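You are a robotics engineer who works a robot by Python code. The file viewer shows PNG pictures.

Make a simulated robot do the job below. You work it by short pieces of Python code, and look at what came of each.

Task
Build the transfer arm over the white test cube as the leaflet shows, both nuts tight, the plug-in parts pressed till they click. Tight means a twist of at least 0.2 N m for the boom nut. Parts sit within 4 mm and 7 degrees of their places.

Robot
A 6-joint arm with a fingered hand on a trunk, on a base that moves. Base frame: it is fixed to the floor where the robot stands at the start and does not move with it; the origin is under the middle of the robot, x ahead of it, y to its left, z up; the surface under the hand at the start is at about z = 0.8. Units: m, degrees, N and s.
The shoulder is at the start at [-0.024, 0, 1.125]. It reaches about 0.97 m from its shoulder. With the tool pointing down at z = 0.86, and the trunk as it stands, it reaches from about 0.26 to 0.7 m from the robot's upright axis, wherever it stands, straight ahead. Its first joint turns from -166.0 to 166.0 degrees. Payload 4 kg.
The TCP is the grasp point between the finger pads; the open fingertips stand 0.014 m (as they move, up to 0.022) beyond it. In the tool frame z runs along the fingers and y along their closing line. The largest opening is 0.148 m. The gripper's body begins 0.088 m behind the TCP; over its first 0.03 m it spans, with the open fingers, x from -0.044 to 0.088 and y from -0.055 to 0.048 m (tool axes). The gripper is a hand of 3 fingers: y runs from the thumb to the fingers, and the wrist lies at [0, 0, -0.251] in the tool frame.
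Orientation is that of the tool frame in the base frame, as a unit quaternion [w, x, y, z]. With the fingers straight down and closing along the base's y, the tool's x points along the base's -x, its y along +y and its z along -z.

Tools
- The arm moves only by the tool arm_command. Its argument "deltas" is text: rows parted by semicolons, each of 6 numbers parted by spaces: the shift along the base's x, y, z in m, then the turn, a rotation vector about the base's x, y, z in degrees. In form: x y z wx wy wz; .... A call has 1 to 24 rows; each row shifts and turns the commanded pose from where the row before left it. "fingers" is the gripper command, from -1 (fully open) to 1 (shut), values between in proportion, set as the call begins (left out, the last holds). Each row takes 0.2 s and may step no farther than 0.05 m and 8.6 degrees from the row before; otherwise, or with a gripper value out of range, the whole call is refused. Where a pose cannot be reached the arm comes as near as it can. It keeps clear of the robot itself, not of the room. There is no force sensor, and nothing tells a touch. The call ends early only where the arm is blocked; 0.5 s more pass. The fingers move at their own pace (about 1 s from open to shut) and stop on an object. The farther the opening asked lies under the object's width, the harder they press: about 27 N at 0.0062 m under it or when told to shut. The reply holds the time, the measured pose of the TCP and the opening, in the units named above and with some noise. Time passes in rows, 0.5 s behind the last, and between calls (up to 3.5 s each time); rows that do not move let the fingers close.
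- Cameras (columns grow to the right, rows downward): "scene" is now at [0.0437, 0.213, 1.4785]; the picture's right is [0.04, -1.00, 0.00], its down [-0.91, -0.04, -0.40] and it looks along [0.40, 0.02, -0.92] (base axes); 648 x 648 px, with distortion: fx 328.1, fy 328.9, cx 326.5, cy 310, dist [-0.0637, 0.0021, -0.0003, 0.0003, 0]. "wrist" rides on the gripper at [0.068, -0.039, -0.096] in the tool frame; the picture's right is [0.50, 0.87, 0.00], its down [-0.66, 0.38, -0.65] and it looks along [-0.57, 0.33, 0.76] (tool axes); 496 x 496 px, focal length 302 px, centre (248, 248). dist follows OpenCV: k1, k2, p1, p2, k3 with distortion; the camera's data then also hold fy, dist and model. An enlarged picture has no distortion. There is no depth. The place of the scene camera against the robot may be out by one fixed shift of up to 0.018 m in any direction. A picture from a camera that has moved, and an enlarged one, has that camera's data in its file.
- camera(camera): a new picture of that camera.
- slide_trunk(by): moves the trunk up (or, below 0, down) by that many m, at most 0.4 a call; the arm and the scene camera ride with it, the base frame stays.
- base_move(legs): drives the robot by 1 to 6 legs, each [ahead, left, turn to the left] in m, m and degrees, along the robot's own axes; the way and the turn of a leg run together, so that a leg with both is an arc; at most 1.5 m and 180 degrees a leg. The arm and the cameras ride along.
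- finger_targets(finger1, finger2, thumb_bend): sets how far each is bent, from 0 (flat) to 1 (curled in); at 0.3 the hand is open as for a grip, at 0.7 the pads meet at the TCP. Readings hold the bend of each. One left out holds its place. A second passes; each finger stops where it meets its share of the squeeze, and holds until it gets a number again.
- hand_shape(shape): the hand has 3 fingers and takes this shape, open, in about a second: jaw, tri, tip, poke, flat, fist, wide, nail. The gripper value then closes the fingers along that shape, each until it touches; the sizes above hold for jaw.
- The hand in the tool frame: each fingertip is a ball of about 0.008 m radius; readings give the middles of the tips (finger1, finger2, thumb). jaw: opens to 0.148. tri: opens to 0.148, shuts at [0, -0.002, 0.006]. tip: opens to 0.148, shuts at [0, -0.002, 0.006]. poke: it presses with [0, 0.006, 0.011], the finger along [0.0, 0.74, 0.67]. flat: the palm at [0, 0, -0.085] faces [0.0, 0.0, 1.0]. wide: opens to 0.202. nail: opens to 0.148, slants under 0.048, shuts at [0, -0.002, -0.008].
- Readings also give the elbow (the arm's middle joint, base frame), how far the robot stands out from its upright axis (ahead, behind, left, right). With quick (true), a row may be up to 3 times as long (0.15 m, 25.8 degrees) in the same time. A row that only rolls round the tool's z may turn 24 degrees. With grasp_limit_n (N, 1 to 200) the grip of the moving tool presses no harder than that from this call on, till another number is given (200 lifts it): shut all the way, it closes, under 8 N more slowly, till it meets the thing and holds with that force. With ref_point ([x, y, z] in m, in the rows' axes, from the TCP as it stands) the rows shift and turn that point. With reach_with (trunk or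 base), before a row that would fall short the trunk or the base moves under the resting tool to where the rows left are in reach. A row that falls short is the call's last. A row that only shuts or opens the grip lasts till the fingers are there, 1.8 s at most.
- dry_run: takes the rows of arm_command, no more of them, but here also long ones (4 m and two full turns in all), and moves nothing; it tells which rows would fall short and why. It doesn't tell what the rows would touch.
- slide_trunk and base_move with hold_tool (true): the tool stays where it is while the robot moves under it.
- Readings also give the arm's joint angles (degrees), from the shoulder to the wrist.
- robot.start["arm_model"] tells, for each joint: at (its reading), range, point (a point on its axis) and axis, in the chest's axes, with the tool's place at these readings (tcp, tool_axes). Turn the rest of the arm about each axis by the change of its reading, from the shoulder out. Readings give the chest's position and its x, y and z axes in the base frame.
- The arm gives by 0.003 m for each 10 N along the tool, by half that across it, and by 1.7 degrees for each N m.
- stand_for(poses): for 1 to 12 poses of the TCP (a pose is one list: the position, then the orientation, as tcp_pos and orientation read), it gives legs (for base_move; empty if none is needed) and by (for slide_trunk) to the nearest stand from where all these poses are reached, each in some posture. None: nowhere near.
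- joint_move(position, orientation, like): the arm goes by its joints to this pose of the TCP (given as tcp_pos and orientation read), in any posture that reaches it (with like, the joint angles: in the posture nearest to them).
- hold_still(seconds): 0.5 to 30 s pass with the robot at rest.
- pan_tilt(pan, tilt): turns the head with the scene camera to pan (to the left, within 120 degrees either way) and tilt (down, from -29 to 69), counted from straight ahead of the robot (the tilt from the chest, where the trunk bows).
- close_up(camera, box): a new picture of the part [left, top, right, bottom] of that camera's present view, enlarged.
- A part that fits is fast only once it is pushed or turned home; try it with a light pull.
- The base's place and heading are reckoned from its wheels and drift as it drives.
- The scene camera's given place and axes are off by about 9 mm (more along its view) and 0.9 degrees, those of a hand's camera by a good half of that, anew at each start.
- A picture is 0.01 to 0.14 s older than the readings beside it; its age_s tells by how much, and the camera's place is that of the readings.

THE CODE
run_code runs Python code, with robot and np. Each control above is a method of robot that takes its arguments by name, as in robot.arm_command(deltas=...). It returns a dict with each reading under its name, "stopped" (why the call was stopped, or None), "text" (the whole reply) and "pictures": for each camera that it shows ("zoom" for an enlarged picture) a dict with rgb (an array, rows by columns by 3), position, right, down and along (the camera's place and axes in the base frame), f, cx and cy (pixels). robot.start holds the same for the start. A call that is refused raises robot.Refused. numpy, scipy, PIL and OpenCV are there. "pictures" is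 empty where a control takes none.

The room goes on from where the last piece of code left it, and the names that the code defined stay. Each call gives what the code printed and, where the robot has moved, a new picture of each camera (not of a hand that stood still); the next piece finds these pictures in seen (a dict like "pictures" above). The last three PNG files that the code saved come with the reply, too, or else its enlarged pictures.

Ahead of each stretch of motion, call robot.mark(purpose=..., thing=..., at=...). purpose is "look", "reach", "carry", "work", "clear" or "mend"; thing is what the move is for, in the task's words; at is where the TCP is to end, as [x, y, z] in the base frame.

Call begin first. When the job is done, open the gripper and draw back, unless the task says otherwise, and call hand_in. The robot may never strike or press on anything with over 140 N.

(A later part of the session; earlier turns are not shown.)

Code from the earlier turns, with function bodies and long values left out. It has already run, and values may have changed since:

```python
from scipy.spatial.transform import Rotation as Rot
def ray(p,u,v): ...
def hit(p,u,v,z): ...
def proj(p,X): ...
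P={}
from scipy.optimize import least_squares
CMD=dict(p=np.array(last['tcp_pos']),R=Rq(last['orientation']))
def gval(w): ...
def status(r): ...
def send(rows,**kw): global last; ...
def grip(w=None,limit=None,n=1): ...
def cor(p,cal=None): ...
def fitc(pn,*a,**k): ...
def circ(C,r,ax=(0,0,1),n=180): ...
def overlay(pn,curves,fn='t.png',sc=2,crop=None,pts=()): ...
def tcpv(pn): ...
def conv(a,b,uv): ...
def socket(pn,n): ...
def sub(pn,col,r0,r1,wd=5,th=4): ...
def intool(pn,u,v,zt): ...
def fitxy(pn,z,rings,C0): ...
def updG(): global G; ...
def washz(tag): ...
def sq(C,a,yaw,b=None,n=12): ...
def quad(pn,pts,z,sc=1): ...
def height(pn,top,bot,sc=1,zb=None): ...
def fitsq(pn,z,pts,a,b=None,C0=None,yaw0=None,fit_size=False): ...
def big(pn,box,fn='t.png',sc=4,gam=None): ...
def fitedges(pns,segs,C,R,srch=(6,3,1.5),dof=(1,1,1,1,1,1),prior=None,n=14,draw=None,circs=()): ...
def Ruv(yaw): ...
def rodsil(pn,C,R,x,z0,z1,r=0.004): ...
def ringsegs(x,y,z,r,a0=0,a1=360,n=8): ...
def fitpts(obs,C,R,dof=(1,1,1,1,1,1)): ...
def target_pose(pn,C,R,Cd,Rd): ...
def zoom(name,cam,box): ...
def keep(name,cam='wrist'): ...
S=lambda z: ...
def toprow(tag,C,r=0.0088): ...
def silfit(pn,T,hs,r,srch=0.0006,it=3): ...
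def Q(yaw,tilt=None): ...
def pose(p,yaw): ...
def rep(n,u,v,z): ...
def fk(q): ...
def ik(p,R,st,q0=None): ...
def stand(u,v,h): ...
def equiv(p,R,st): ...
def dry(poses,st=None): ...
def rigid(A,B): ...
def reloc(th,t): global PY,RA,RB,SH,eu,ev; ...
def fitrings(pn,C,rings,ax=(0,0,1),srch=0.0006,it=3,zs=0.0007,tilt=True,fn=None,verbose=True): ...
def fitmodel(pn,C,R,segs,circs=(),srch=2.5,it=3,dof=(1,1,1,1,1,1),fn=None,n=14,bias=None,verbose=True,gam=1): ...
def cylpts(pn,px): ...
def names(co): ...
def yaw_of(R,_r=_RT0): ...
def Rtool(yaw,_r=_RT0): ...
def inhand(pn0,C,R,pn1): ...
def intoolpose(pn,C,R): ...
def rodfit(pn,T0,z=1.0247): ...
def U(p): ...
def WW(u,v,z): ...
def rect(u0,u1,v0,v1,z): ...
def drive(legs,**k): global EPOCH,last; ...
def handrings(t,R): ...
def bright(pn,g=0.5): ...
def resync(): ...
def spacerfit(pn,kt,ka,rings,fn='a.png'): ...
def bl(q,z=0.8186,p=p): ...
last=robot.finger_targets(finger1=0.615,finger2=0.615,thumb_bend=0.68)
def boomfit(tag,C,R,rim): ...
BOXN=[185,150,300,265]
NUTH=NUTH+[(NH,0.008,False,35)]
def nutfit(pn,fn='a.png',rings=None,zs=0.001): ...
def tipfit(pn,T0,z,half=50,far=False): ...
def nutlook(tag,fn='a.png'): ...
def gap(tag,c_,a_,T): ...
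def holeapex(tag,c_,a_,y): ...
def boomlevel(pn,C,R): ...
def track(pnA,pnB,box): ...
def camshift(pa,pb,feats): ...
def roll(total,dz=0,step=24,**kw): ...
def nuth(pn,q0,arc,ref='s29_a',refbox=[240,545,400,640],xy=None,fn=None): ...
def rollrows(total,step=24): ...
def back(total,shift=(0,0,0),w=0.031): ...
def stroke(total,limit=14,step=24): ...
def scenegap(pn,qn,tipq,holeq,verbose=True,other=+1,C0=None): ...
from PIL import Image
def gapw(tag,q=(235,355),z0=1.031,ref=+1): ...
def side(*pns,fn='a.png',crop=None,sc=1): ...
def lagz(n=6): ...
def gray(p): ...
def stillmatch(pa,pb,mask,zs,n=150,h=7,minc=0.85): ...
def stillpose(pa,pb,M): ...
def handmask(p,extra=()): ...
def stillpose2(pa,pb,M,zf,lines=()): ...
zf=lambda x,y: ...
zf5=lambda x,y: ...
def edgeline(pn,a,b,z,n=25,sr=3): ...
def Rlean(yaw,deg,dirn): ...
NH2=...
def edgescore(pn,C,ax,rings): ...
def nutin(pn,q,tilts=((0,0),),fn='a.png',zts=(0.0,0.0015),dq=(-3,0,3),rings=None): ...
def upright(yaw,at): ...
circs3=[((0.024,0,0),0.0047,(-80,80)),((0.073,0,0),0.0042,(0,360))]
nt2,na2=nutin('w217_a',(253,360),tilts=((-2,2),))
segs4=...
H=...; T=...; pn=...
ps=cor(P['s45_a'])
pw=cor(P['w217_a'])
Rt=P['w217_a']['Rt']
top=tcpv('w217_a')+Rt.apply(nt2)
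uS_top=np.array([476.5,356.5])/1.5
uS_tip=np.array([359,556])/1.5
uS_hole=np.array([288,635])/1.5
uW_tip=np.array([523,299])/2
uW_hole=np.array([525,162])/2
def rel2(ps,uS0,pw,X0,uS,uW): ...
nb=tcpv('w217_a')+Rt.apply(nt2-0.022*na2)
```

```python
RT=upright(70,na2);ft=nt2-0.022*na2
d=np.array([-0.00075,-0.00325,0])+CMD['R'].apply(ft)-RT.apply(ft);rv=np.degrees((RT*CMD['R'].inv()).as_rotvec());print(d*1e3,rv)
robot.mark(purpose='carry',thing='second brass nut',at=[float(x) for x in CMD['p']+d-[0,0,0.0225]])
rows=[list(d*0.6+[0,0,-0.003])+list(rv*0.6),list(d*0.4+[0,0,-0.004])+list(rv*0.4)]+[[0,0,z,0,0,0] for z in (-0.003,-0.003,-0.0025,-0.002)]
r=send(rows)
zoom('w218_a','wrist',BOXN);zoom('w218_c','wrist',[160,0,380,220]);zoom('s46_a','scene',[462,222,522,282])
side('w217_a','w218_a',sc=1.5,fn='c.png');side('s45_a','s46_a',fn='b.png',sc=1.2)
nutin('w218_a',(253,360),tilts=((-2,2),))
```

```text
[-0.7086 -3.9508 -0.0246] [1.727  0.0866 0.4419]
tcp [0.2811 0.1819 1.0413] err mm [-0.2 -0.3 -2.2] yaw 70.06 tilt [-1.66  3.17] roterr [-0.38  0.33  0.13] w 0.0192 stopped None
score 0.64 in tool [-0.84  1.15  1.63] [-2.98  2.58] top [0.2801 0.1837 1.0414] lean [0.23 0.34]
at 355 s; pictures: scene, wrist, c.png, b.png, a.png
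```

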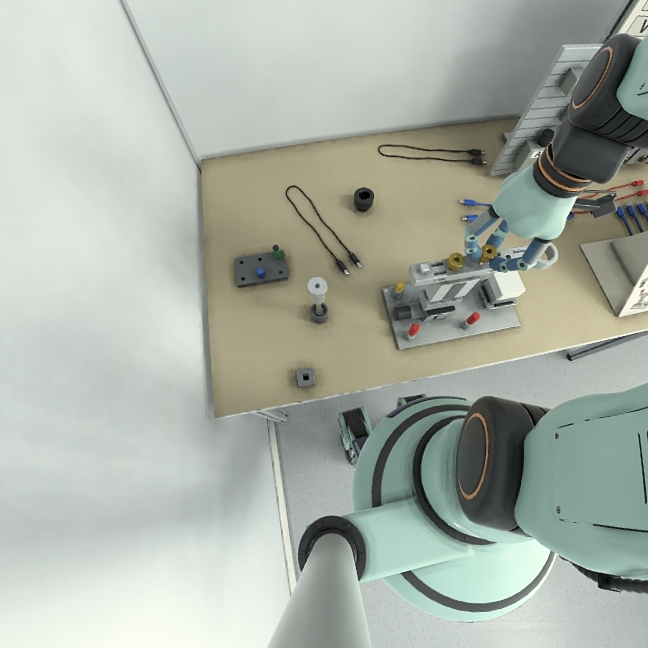

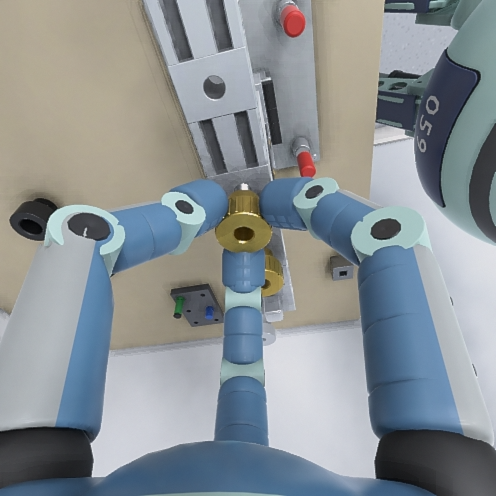

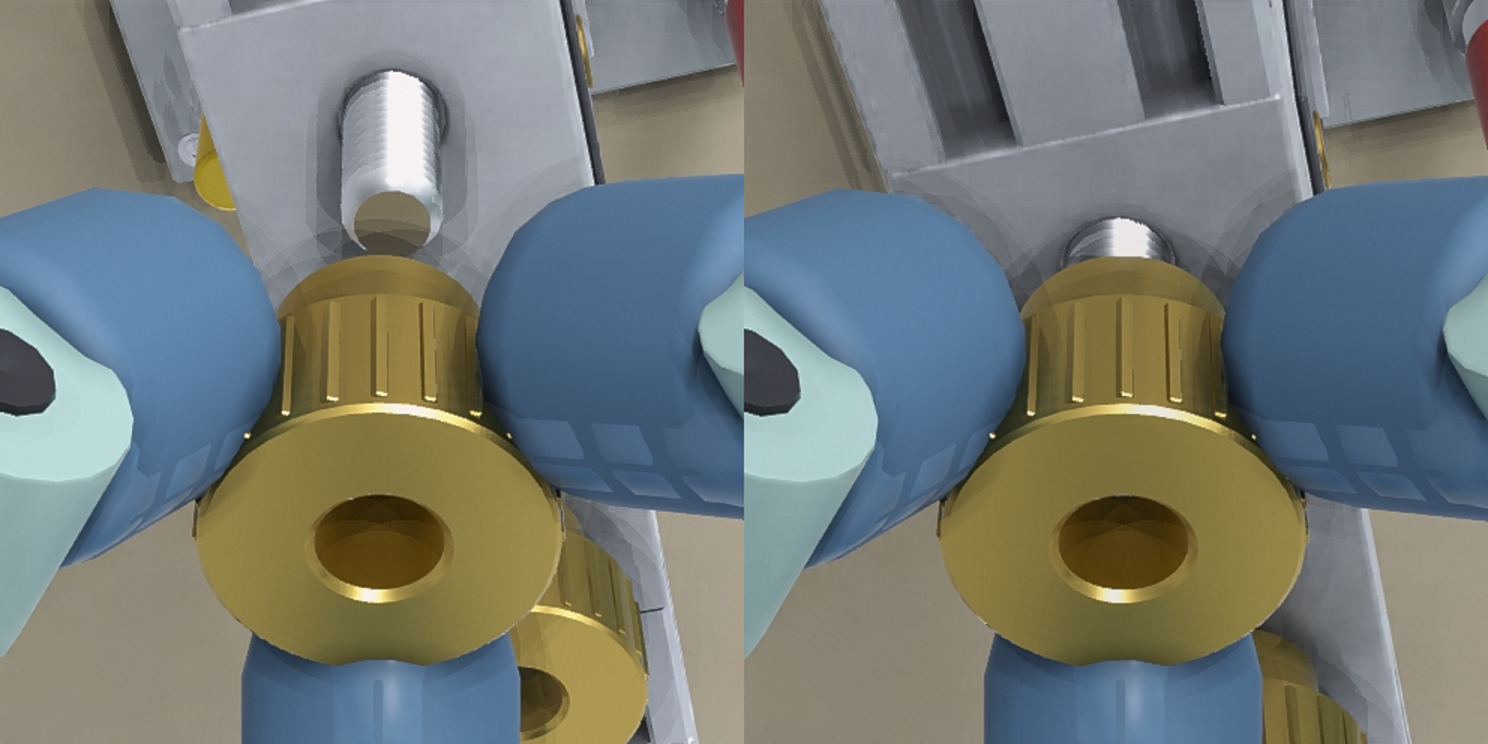

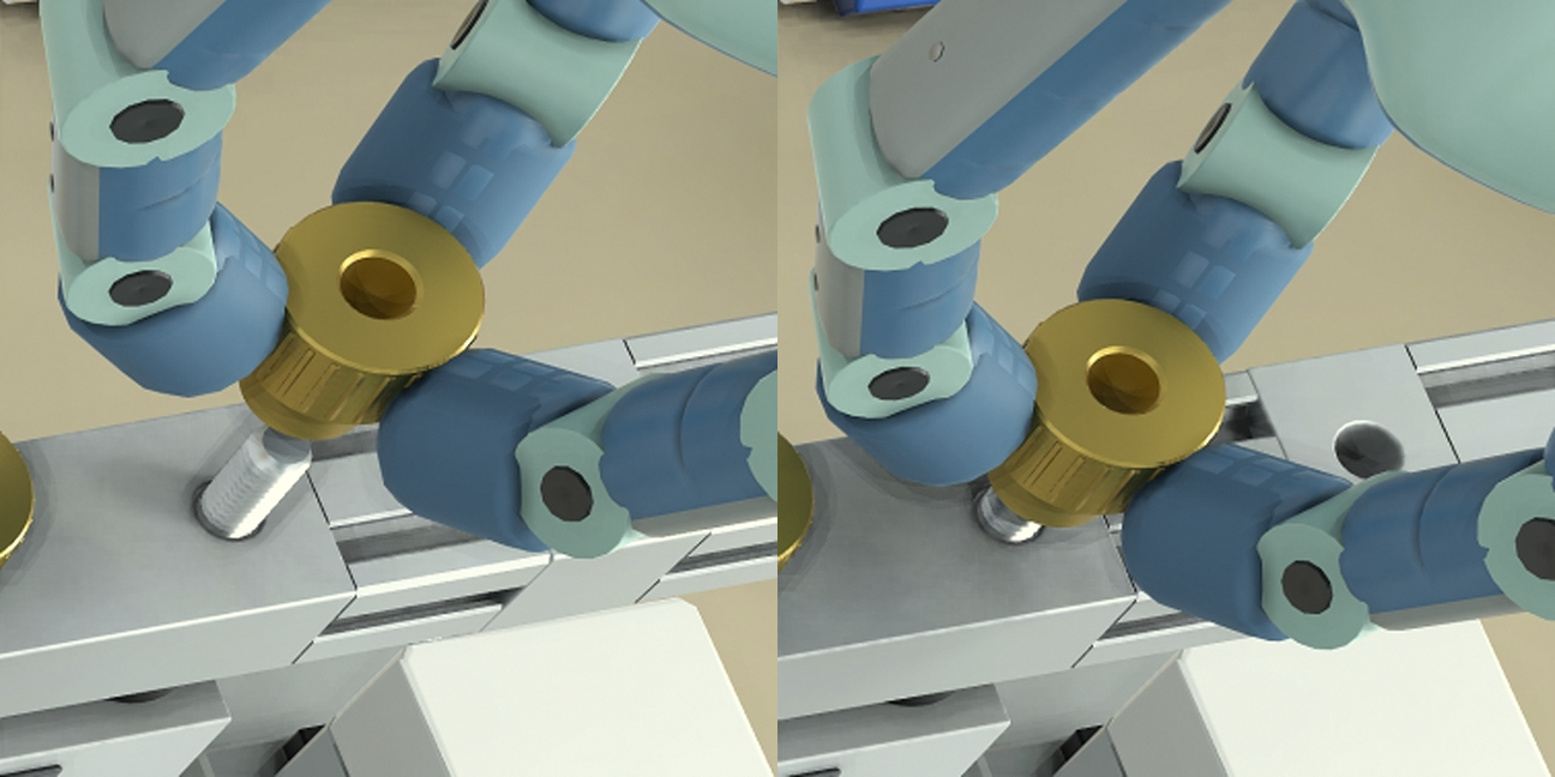

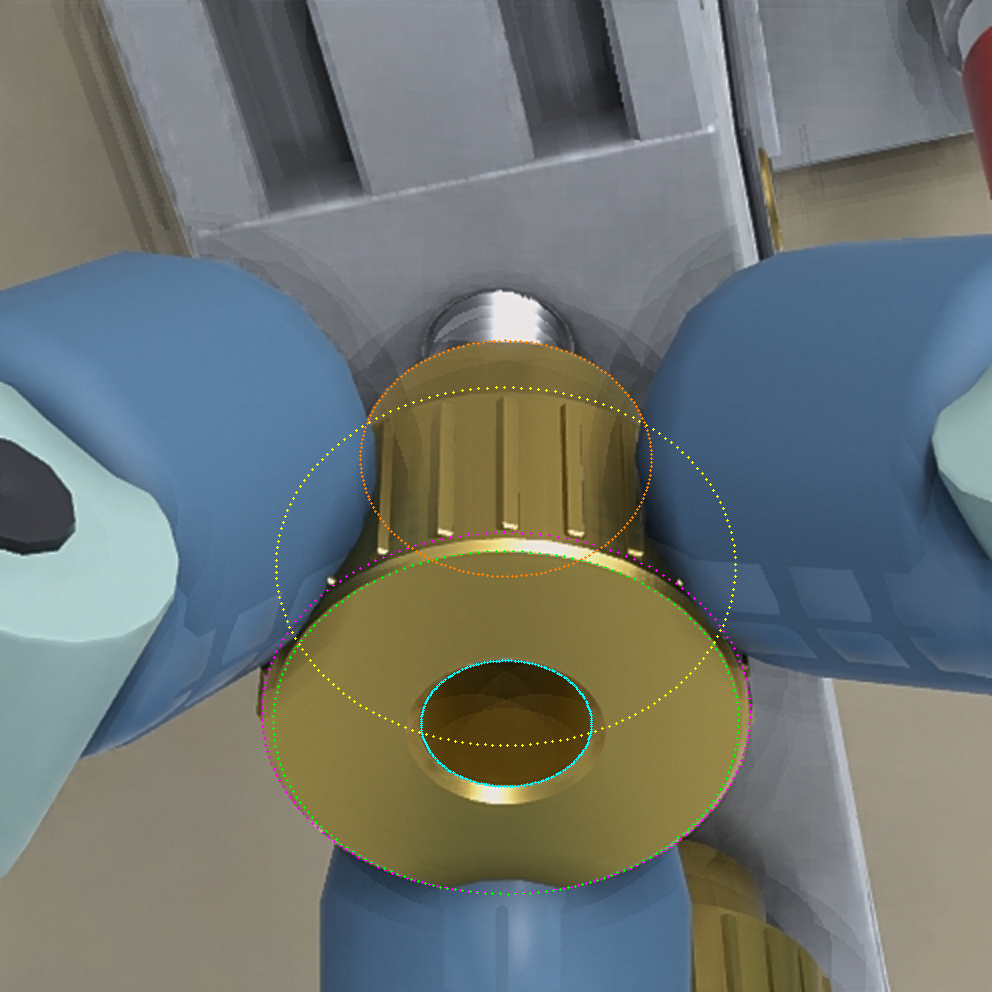

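```python
pn='w218_a';ct,at=np.array([-0.84,1.15,1.63])*1e-3,na2
top=tcpv(pn)+P[pn]['Rt'].apply(ct);dxy=(top-tcpv(pn)-Rtool(75).apply([-0.0002,-0.0001,0]))[:2];print(dxy*1e3,(tcpv(pn)-CMD['p'])*1e3)
PA=np.r_[CMD['p'][:2]+dxy,1.0366]
print(dry([(PA,75),(PA-[0,0,0.003],-40),(PA-[0,0,0.003],-150),(PA-[0,0,0.003],-257)]))
r=send([[0,0,z,0,0,0] for z in (-0.002,-0.002,-0.001)])
d=PA-CMD['p'];rv=np.degrees((Rtool(75)*CMD['R'].inv()).as_rotvec())
r=send([[0]*6,list(d*0.5)+list(rv*0.5),list(d*0.5)+list(rv*0.5)],fingers=gval(0.029));print(r['joint angles'])
zoom('w219_a','wrist',BOXN);zoom('w219_c','wrist',[160,0,380,220]);zoom('s47_a','scene',[462,222,522,282])
side('s46_a','s47_a',fn='b.png',sc=1.2)
ct,at=nutin('w219_a',(248,355),tilts=((0,0),),zts=(-0.001,0.001),dq=(-6,-3,0,3,6),rings=NUTH)
```

```text
[-0.989   1.1066] [-0.2887  0.2228 -0.641 ]
every row is in reach
tcp [0.2814 0.1823 1.0363] err mm [ 0.1  0.1 -2.2] yaw 70.06 tilt [-1.66  3.17] roterr [-0.38  0.33  0.13] w 0.0192 stopped None
tcp [0.2812 0.1826 1.0347] err mm [ 0.9 -0.7 -1.9] yaw 75.05 tilt [-0.12  0.34] roterr [0.34 0.12 0.05] w 0.0283 stopped None
[23.0, -9.5, 0.0, 137.0, 4.5, 45.7, -167.3]
score 0.56 in tool [0.58 0.23 0.24] [ 0.68 -0.25] top [0.2803 0.1829 1.0361] lean [ 0.2  -0.95]
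at 358 s; pictures: scene, wrist, b.png, a.png
```

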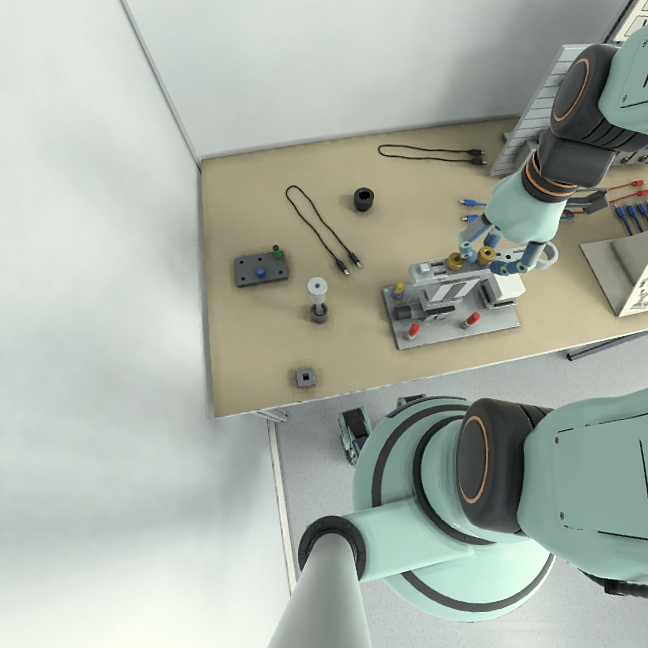

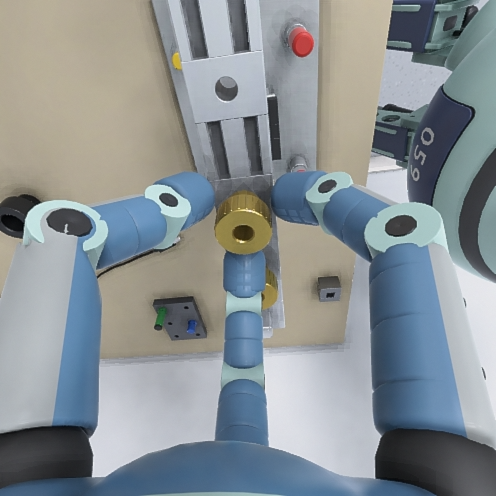

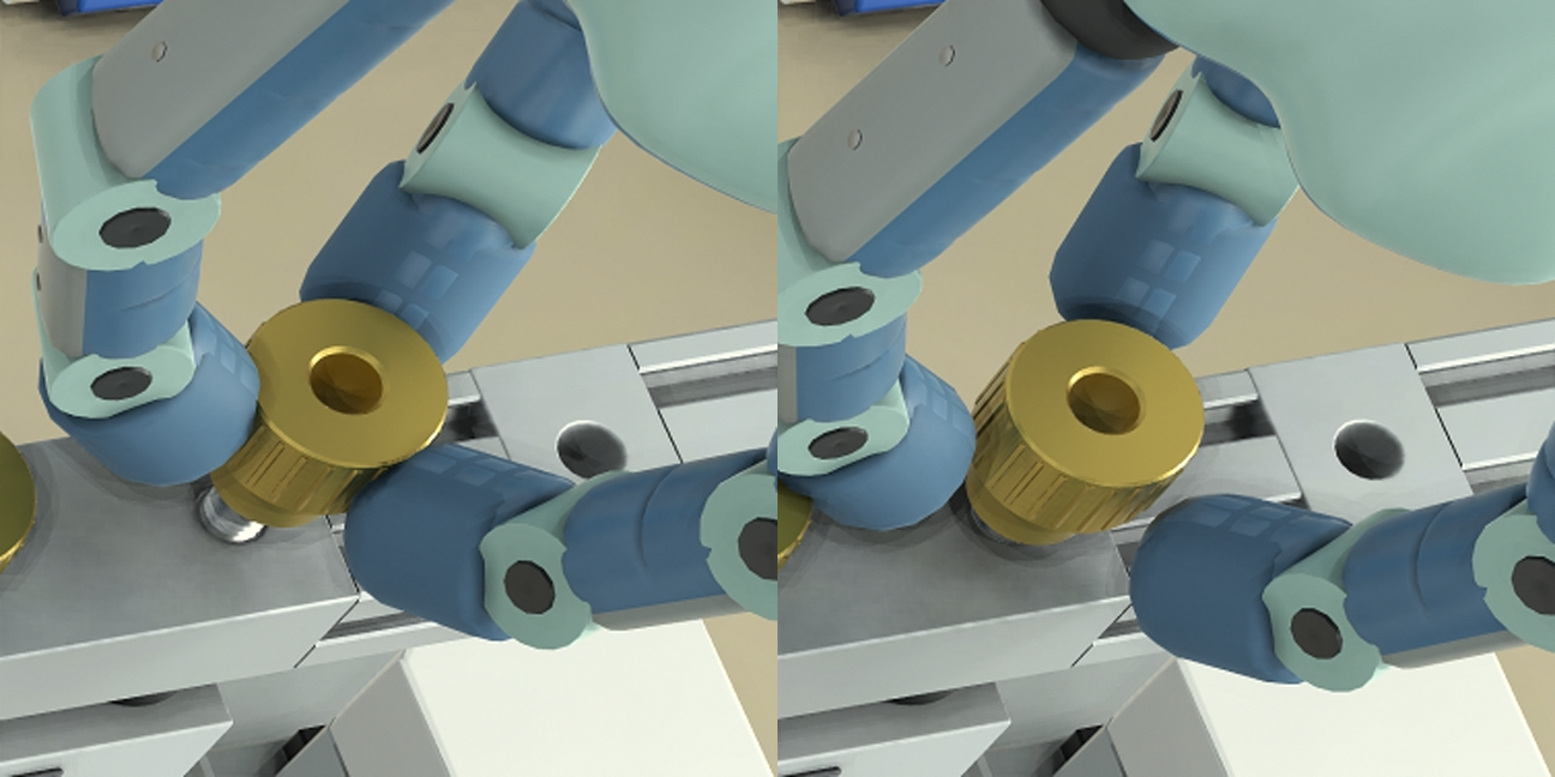

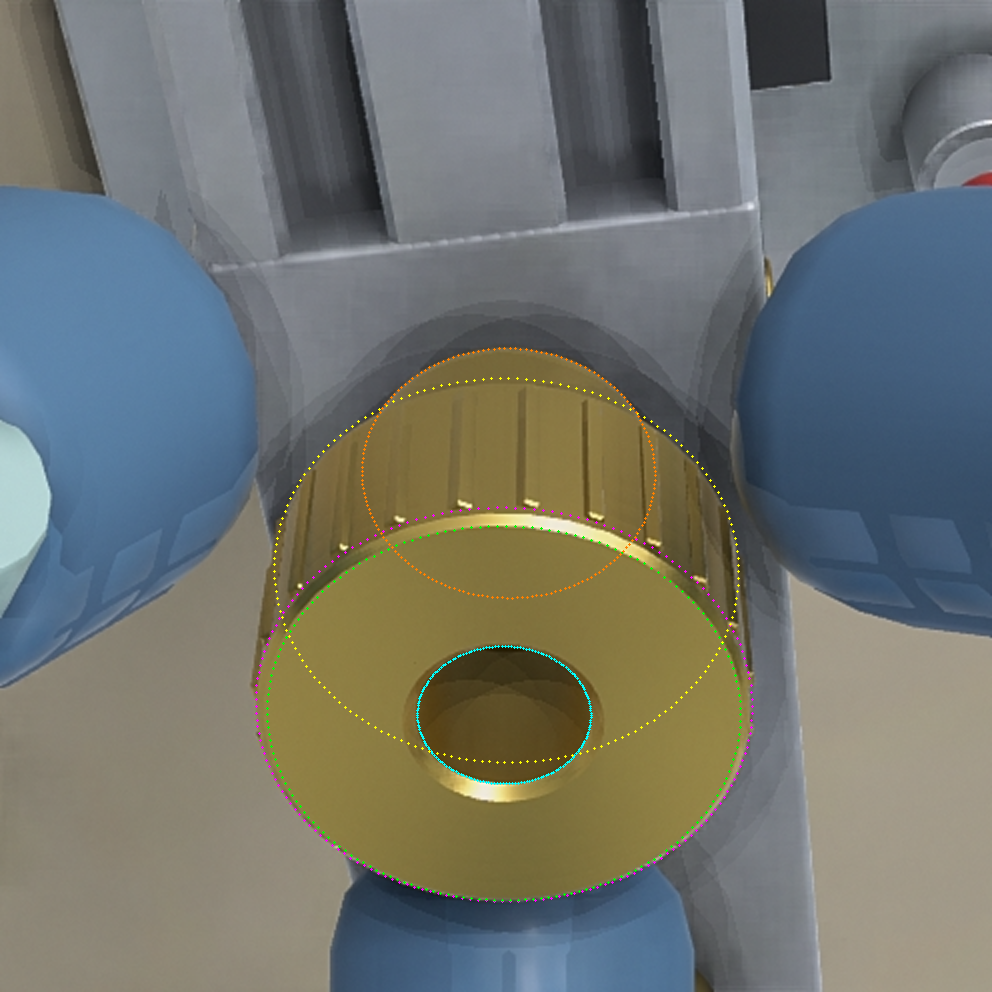

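```python
zoom('w219_d','wrist',[110,150,230,270]);p=cor(P['w219_d']);Rt=P['w219_d']['Rt'];T=tcpv('w219_d')
def tl(y,z,x): return T+Rt.apply([x,y,z])
# the other nut's rim, as it would pass behind the thumb: r=36 mm, top 2.3 mm under the TCP
pts=[np.array([tl(-0.036-(0.012-np.sqrt(0.012**2-x*x)),z,x) for z in np.linspace(0.0023,0.014,12)]) for x in (0.0,0.008)]+[np.array([tl(-0.048+0.012*np.cos(t),0.0023,0.012*np.sin(t)) for t in np.linspace(0,2*np.pi,90)])]
overlay('w219_d',pts,'a.png')
```

```text
at 358 s; pictures: a.png
```

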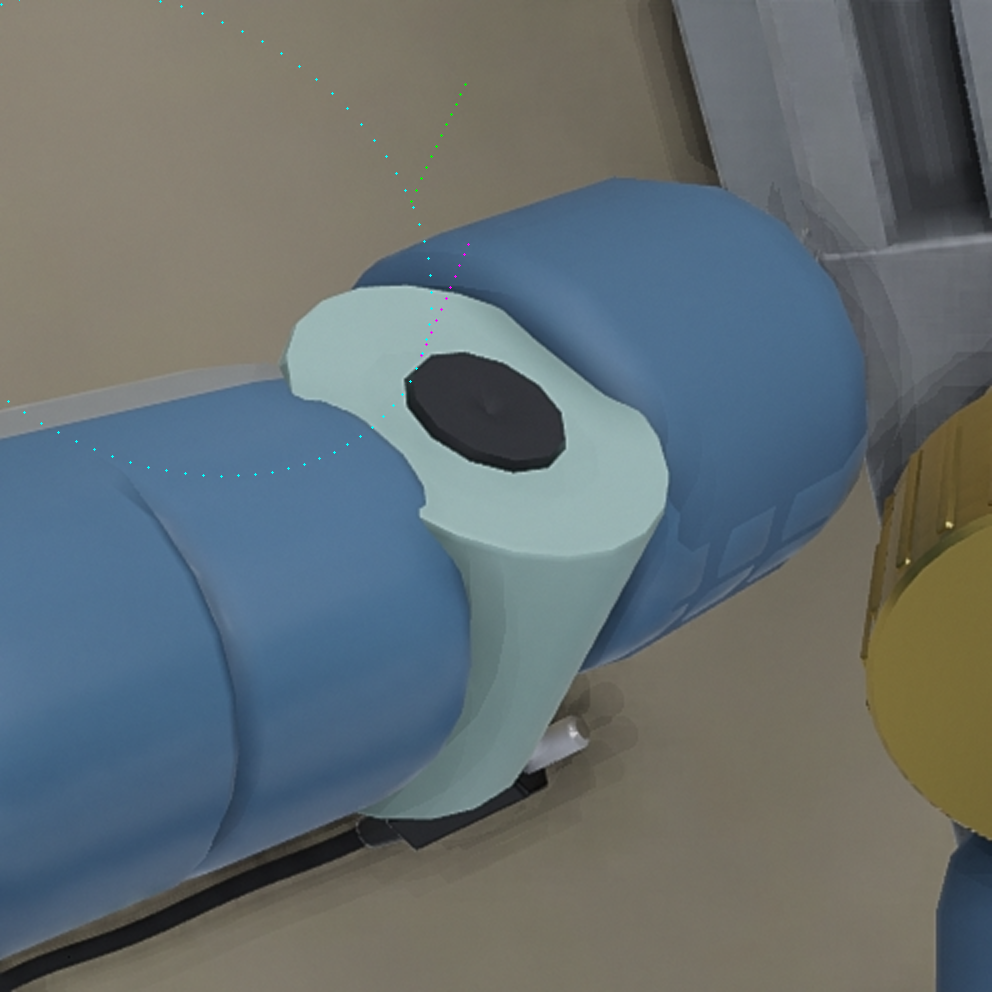

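```python
def toolhit(pn,q,x):
    p=cor(P[pn]);Rt=P[pn]['Rt'];o=Rt.inv().apply(p['position']-tcpv(pn));d=Rt.inv().apply(ray(p,*q));return o+d*(x-o[0])/d[0]
for q in [(487,410),(283,368),(365,280),(400,252),(500,218),(615,180),(720,187),(800,235),(865,390)]:
    print(q,[np.round(toolhit('w219_d',np.array(q)/2,x)[1:]*1e3,1).tolist() for x in (0.0,0.004,0.007,0.0095)])
zoom('s47_b','scene',[440,225,500,285]);Image.fromarray(P['s47_b']['rgb']).resize((972,972),Image.BICUBIC).save('a.png')
```

```text
(487, 410) [[-32.4, 1.5], [-32.7, -4.2], [-32.9, -8.5], [-33.0, -12.1]]
(283, 368) [[-41.1, -2.0], [-40.9, -7.5], [-40.8, -11.7], [-40.6, -15.1]]
(365, 280) [[-39.6, 7.1], [-39.5, 1.1], [-39.4, -3.4], [-39.3, -7.2]]
(400, 252) [[-38.7, 10.6], [-38.6, 4.4], [-38.6, -0.3], [-38.5, -4.2]]
(500, 218) [[-35.0, 17.5], [-35.2, 10.9], [-35.3, 5.9], [-35.3, 1.8]]
(615, 180) [[-30.2, 26.3], [-30.7, 19.2], [-31.0, 13.8], [-31.2, 9.4]]
(720, 187) [[-24.7, 30.9], [-25.4, 23.5], [-26.0, 18.0], [-26.4, 13.3]]
(800, 235) [[-19.6, 30.1], [-20.7, 22.7], [-21.4, 17.2], [-22.0, 12.6]]
(865, 390) [[-14.4, 17.8], [-15.7, 11.2], [-16.7, 6.2], [-17.5, 2.0]]
at 358 s; pictures: a.png
```

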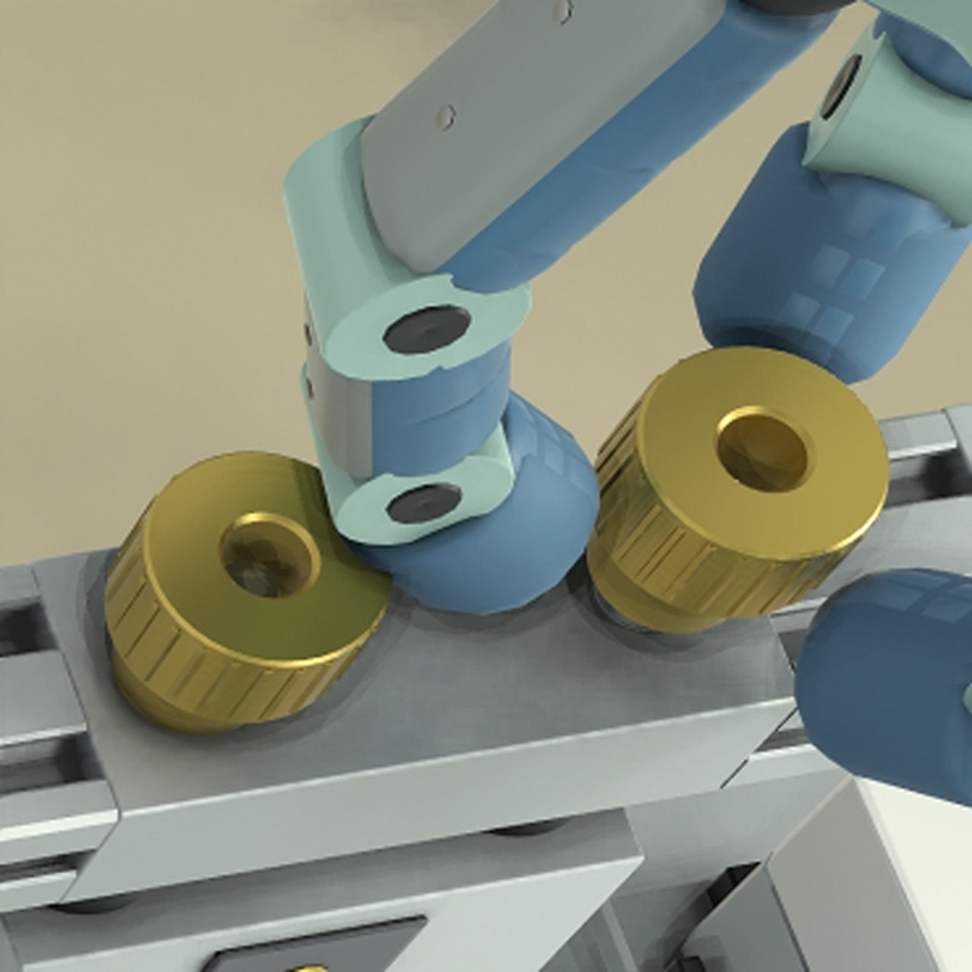

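```python
print(last['fingertips'])
robot.mark(purpose='work',thing='second brass nut',at=[float(PA[0]),float(PA[1]),1.033])
grip(limit=14)
r=send([[0,0,-0.0028,0,0,0]]+rollrows(-331));print(r['joint angles'][-1],r['fingertips'])
zoom('w220_a','wrist',BOXN);zoom('s48_b','scene',[440,225,500,285])
side('s47_b','s48_b',fn='b.png',sc=1.2)
ct,at=nutin('w220_a',(248,355),tilts=((0,0),),zts=(-0.001,0.001),dq=(-6,-3,0,3,6),rings=NH2)
```

```text
[[0.0184, 0.0115, 0.0053], [-0.0187, 0.0124, 0.0068], [-0.0002, -0.022, 0.0059]]
tcp [0.2812 0.1826 1.0343] err mm [ 0.9 -0.7 -2.3] yaw 74.89 tilt [-0.12  0.34] roterr [ 0.34  0.12 -0.11] w 0.0181 stopped None
tips [[0.0152, 0.009, 0.007], [-0.016, 0.0094, 0.0064], [0.0002, -0.0162, 0.0056]] bend [0.65, 0.65, 0.65]
tcp [0.2802 0.1844 1.0327] err mm [-0.1  1.1 -1.1] yaw 103.97 tilt [0.07 0.09] roterr [ 0.09 -0.07 -0.03] w 0.0203 stopped None
164.0 [[0.0134, 0.0088, 0.0046], [-0.0147, 0.0079, 0.005], [-0.0004, -0.0157, 0.0049]]
score 0.90 in tool [ 1.72 -1.26 -0.94] [1.94 3.17] top [0.2818 0.1823 1.0344] lean [-2.47 -2.81]
at 362 s; pictures: scene, wrist, b.png, a.png
```

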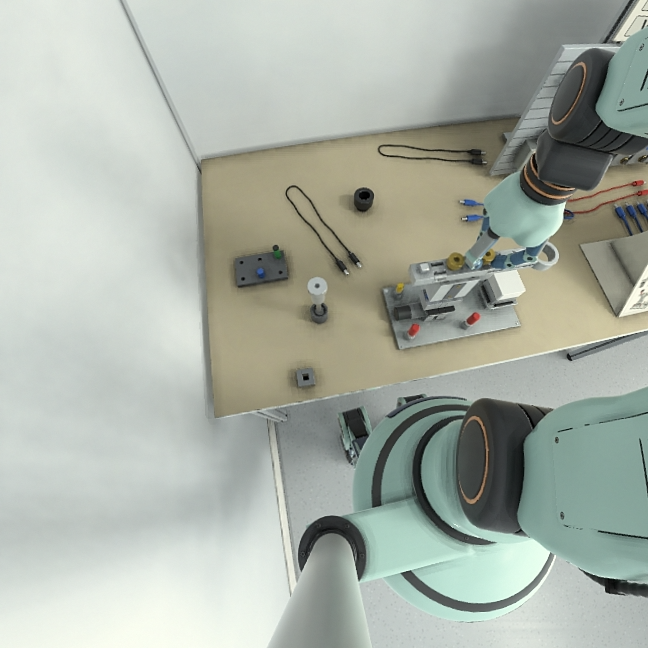

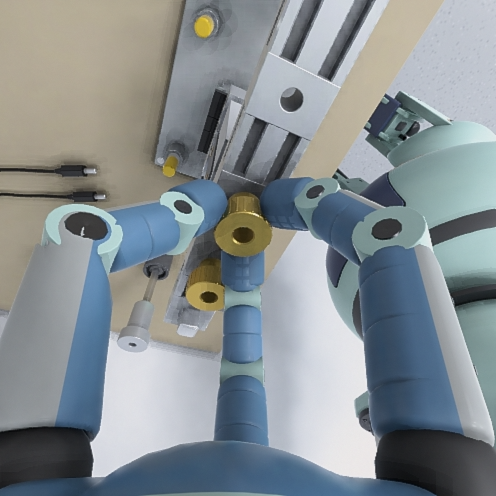

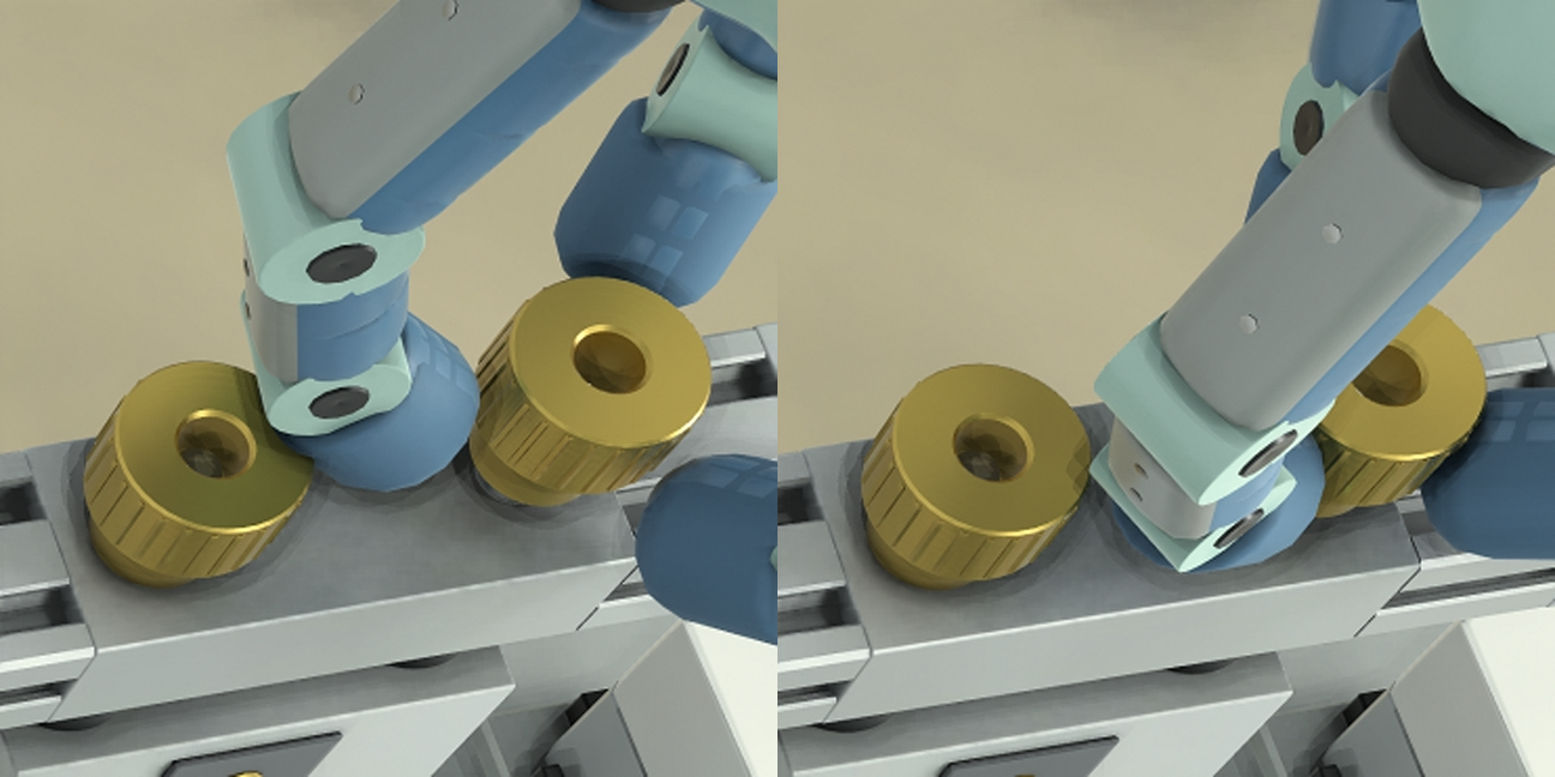

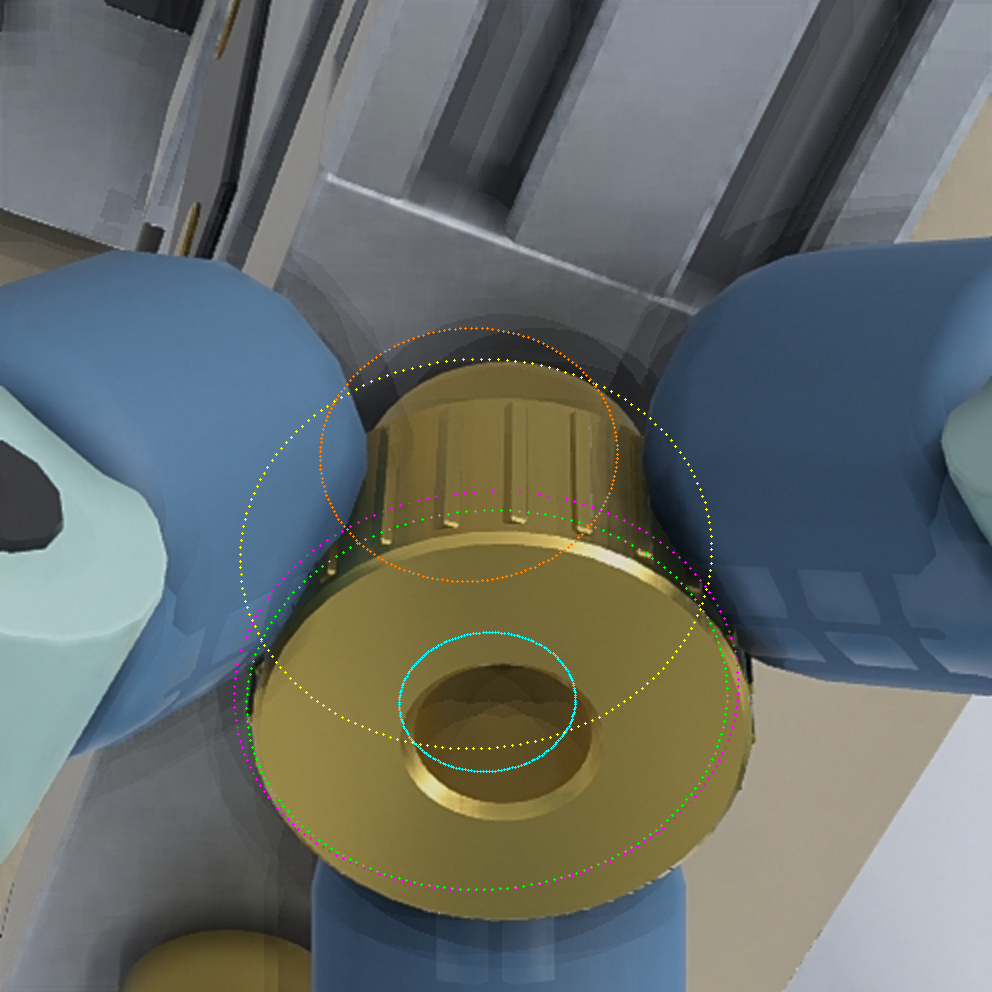

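```python
def back2(total,z,w=0.029,xy=(0,0)):
    up=1.0425-CMD['p'][2];dn=z-1.0425;n=int(np.ceil((total-27-32)/24));mid=[16]+[(total-27-32)/n]*n+[16]
    rows=[[0]*6,[0,0,up/2,0,0,5],[0,0,up/2,0,0,8.5]]+[[0,0,0,0,0,a] for a in mid]+[[xy[0],xy[1],dn/2,0,0,8.5],[0,0,dn/2,0,0,5]]
    r=send(rows,fingers=gval(w));print(r['joint angles'][-1],r['fingertips'])
def scenenuts(pn,q1=(178,369),q2=(508,302)):
    p=cor(P[pn]);o=[]
    for q,z in ((q1,1.031),(q2,1.034)):
        f=fitc(pn,hit(p,*q,z),0.012,srch=0.0012,arc=(200,400) if 0 else (0,360),fixr=True,it=5);o.append(f['uv'])
    a=hit(p,*o[0],1.0308);d=ray(p,*o[1])
    ts=np.linspace(1.025,1.04,301);Q=p['position']+d*((ts-p['position'][2])/d[2])[:,None];k=abs(np.linalg.norm((Q-a)[:,:2],axis=1)-0.048).argmin()
    print(pn,np.round(o,1).tolist(),'second nut over first mm %.2f'%((ts[k]-1.0308)*1e3),'yaw %.1f'%(np.degrees(np.arctan2(*(Q[k]-a)[[1,0]]))+90));return o
scenenuts('s47_b',(178,369),(508,299))
back2(316,1.0344)
zoom('s49_b','scene',[440,225,500,285]);zoom('w221_a','wrist',BOXN)
scenenuts('s49_b',(178,372),(506,310))
side('s47_b','s49_b',fn='b.png',sc=1.2)
ct,at=nutin('w221_a',(250,360),tilts=((0,0),),zts=(-0.001,0.001),dq=(-12,-8,-4,0,4,8,12),rings=NUTH)
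```

```text
s47_b [[179.0, 367.4], [508.5, 300.8]] second nut over first mm 4.45 yaw 21.7
tcp [0.281  0.1831 1.0322] err mm [ 0.7 -0.2 -2.2] yaw 60.16 tilt [0.1  0.06] roterr [ 0.06 -0.1   0.16] w 0.0292 stopped None
-152.2 [[0.0185, 0.0108, 0.0061], [-0.0193, 0.0111, 0.0057], [-0.0005, -0.0219, 0.0065]]
s49_b [[176.6, 369.1], [504.9, 306.3]] second nut over first mm 3.90 yaw 21.4
score 0.60 in tool [ 0.87  0.24 -1.04] [ 0.74 -0.29] top [0.2797 0.1828 1.0347] lean [-0.14 -0.88]
at 367 s; pictures: scene, wrist, b.png, a.png
```

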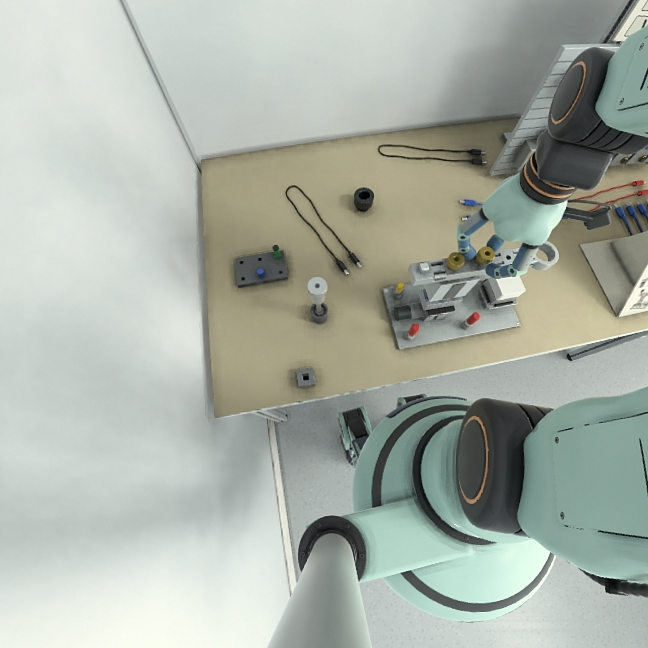

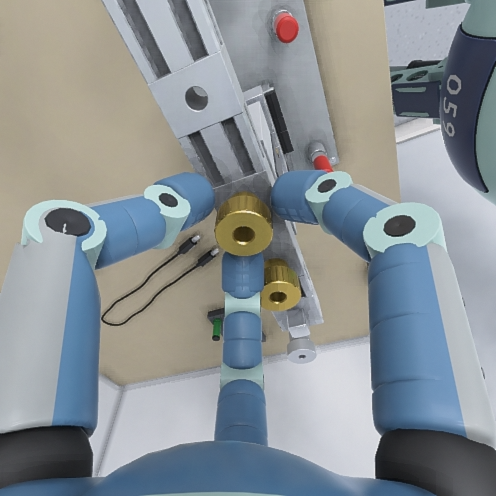

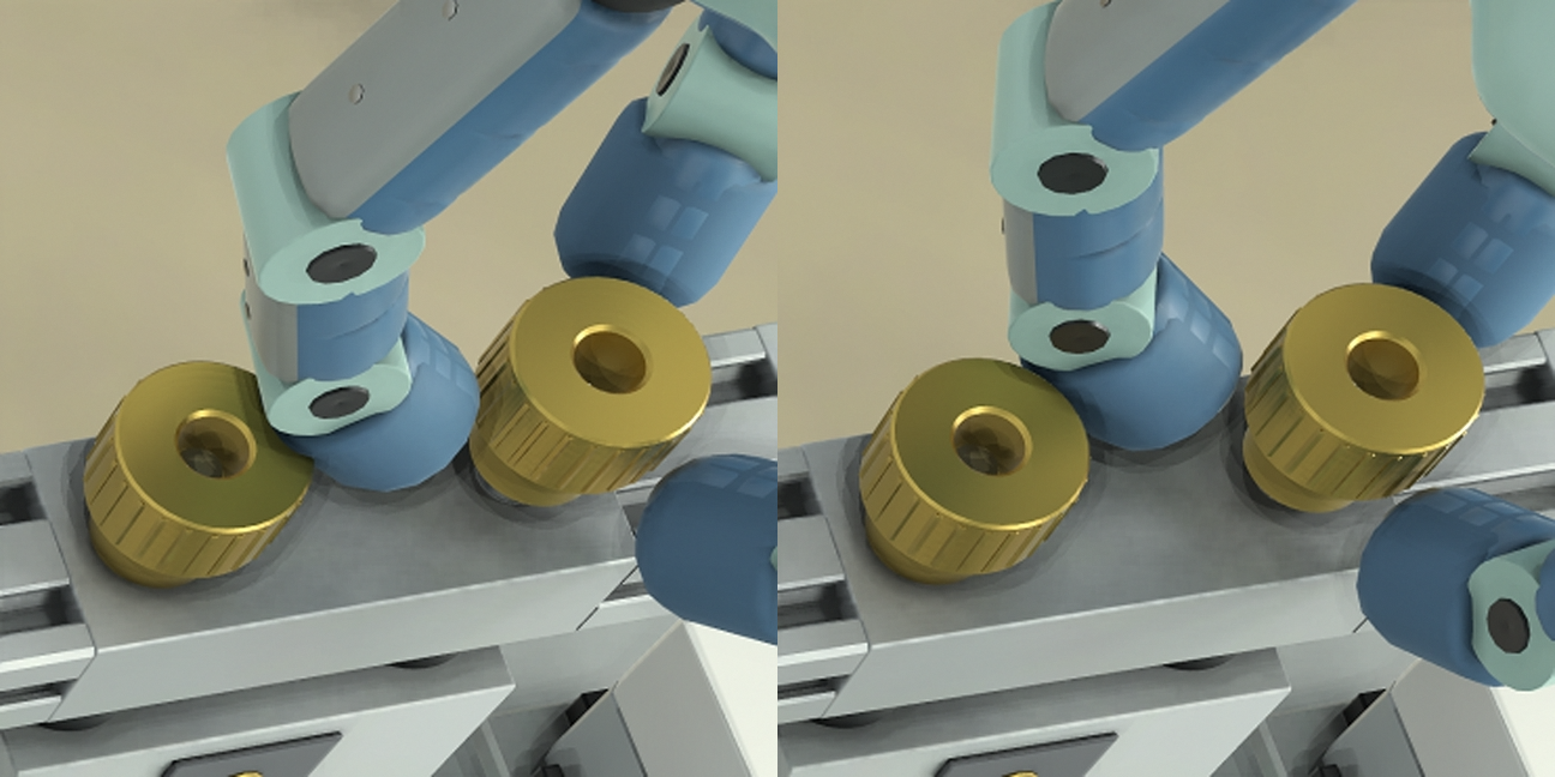

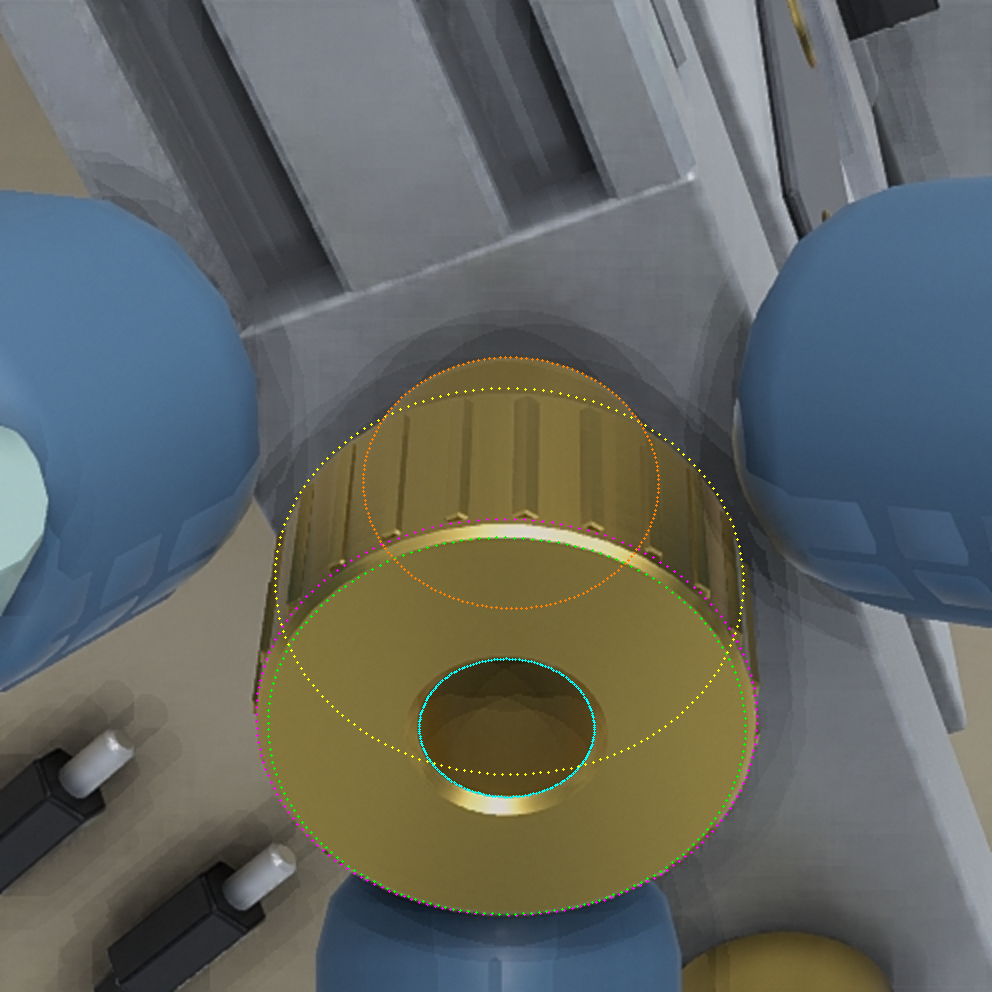

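```python
stroke(316);back2(316,1.0340)
zoom('w222_a','wrist',BOXN)
ct,at=nutin('w222_a',(252,360),tilts=((0,0),),zts=(-0.001,0.001),dq=(-8,-4,0,4,8),rings=NUTH);print('top by command',round((CMD['p'][2]-ct[2])*1e3,2))
stroke(316);back2(316,1.0334)
zoom('w223_a','wrist',BOXN);zoom('s50_b','scene',[440,225,500,285])
ct,at=nutin('w223_a',(252,358),tilts=((0,0),),zts=(-0.001,0.001),dq=(-8,-4,0,4,8),rings=NUTH);print('top by command',round((CMD['p'][2]-ct[2])*1e3,2))
side('s49_b','s50_b',fn='b.png',sc=1.2)
```

```text
tcp [0.2808 0.183  1.0319] err mm [ 0.5 -0.3 -2.5] yaw 60.10 tilt [0.04 0.16] roterr [ 0.16 -0.04  0.1 ] w 0.0201 stopped None
tips [[0.0146, 0.0077, 0.0064], [-0.0155, 0.0088, 0.005], [0.0005, -0.0175, 0.0057]] bend [0.65, 0.65, 0.64]
tcp [0.28   0.1842 1.0321] err mm [-0.3  0.9 -2.3] yaw 104.13 tilt [0.07 0.09] roterr [ 0.09 -0.07  0.13] w 0.0209 stopped None
163.9 [[0.0143, 0.0078, 0.006], [-0.0159, 0.0078, 0.0047], [0.0002, -0.0166, 0.0053]] [0.65, 0.65, 0.64]
tcp [0.2791 0.1823 1.0332] err mm [-1.2 -1.  -0.8] yaw 60.10 tilt [-0.41  0.03] roterr [0.03 0.41 0.1 ] w 0.0284 stopped None
-152.3 [[0.0192, 0.0106, 0.0058], [-0.0208, 0.0112, 0.006], [-0.0005, -0.0228, 0.0059]]
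score 0.57 in tool [ 0.24  0.56 -0.6 ] [ 0.88 -0.06] top [0.2793 0.1833 1.0342] lean [ 0.04 -0.95]
top by command 1034.61
tcp [0.2791 0.1822 1.0327] err mm [-1.2 -1.1 -1.3] yaw 59.85 tilt [-0.35 -0.07] roterr [-0.07  0.35 -0.16] w 0.0178 stopped None
tips [[0.0147, 0.0092, 0.006], [-0.0152, 0.0096, 0.0058], [0.0003, -0.016, 0.0067]] bend [0.65, 0.65, 0.65]
tcp [0.2795 0.1826 1.0318] err mm [-0.8 -0.7 -2.2] yaw 104.29 tilt [0.14 0.18] roterr [ 0.18 -0.14  0.29] w 0.0188 stopped None
163.3 [[0.0134, 0.0079, 0.0052], [-0.0161, 0.0084, 0.0068], [0.0003, -0.0174, 0.0057]] [0.66, 0.65, 0.65]
tcp [0.2789 0.1826 1.0311] err mm [-1.4 -0.7 -2.3] yaw 59.90 tilt [-0.45 -0.13] roterr [-0.13  0.45 -0.1 ] w 0.0279 stopped None
-152.0 [[0.019, 0.0107, 0.0067], [-0.0196, 0.0114, 0.0062], [-0.0003, -0.0219, 0.0065]]
score 0.94 in tool [ 1.29  0.14 -0.08] [-1.6  -1.35] top [0.2791 0.1824 1.0327] lean [2.44 0.75]
top by command 1033.49
at 387 s; pictures: scene, wrist, a.png, b.png
```

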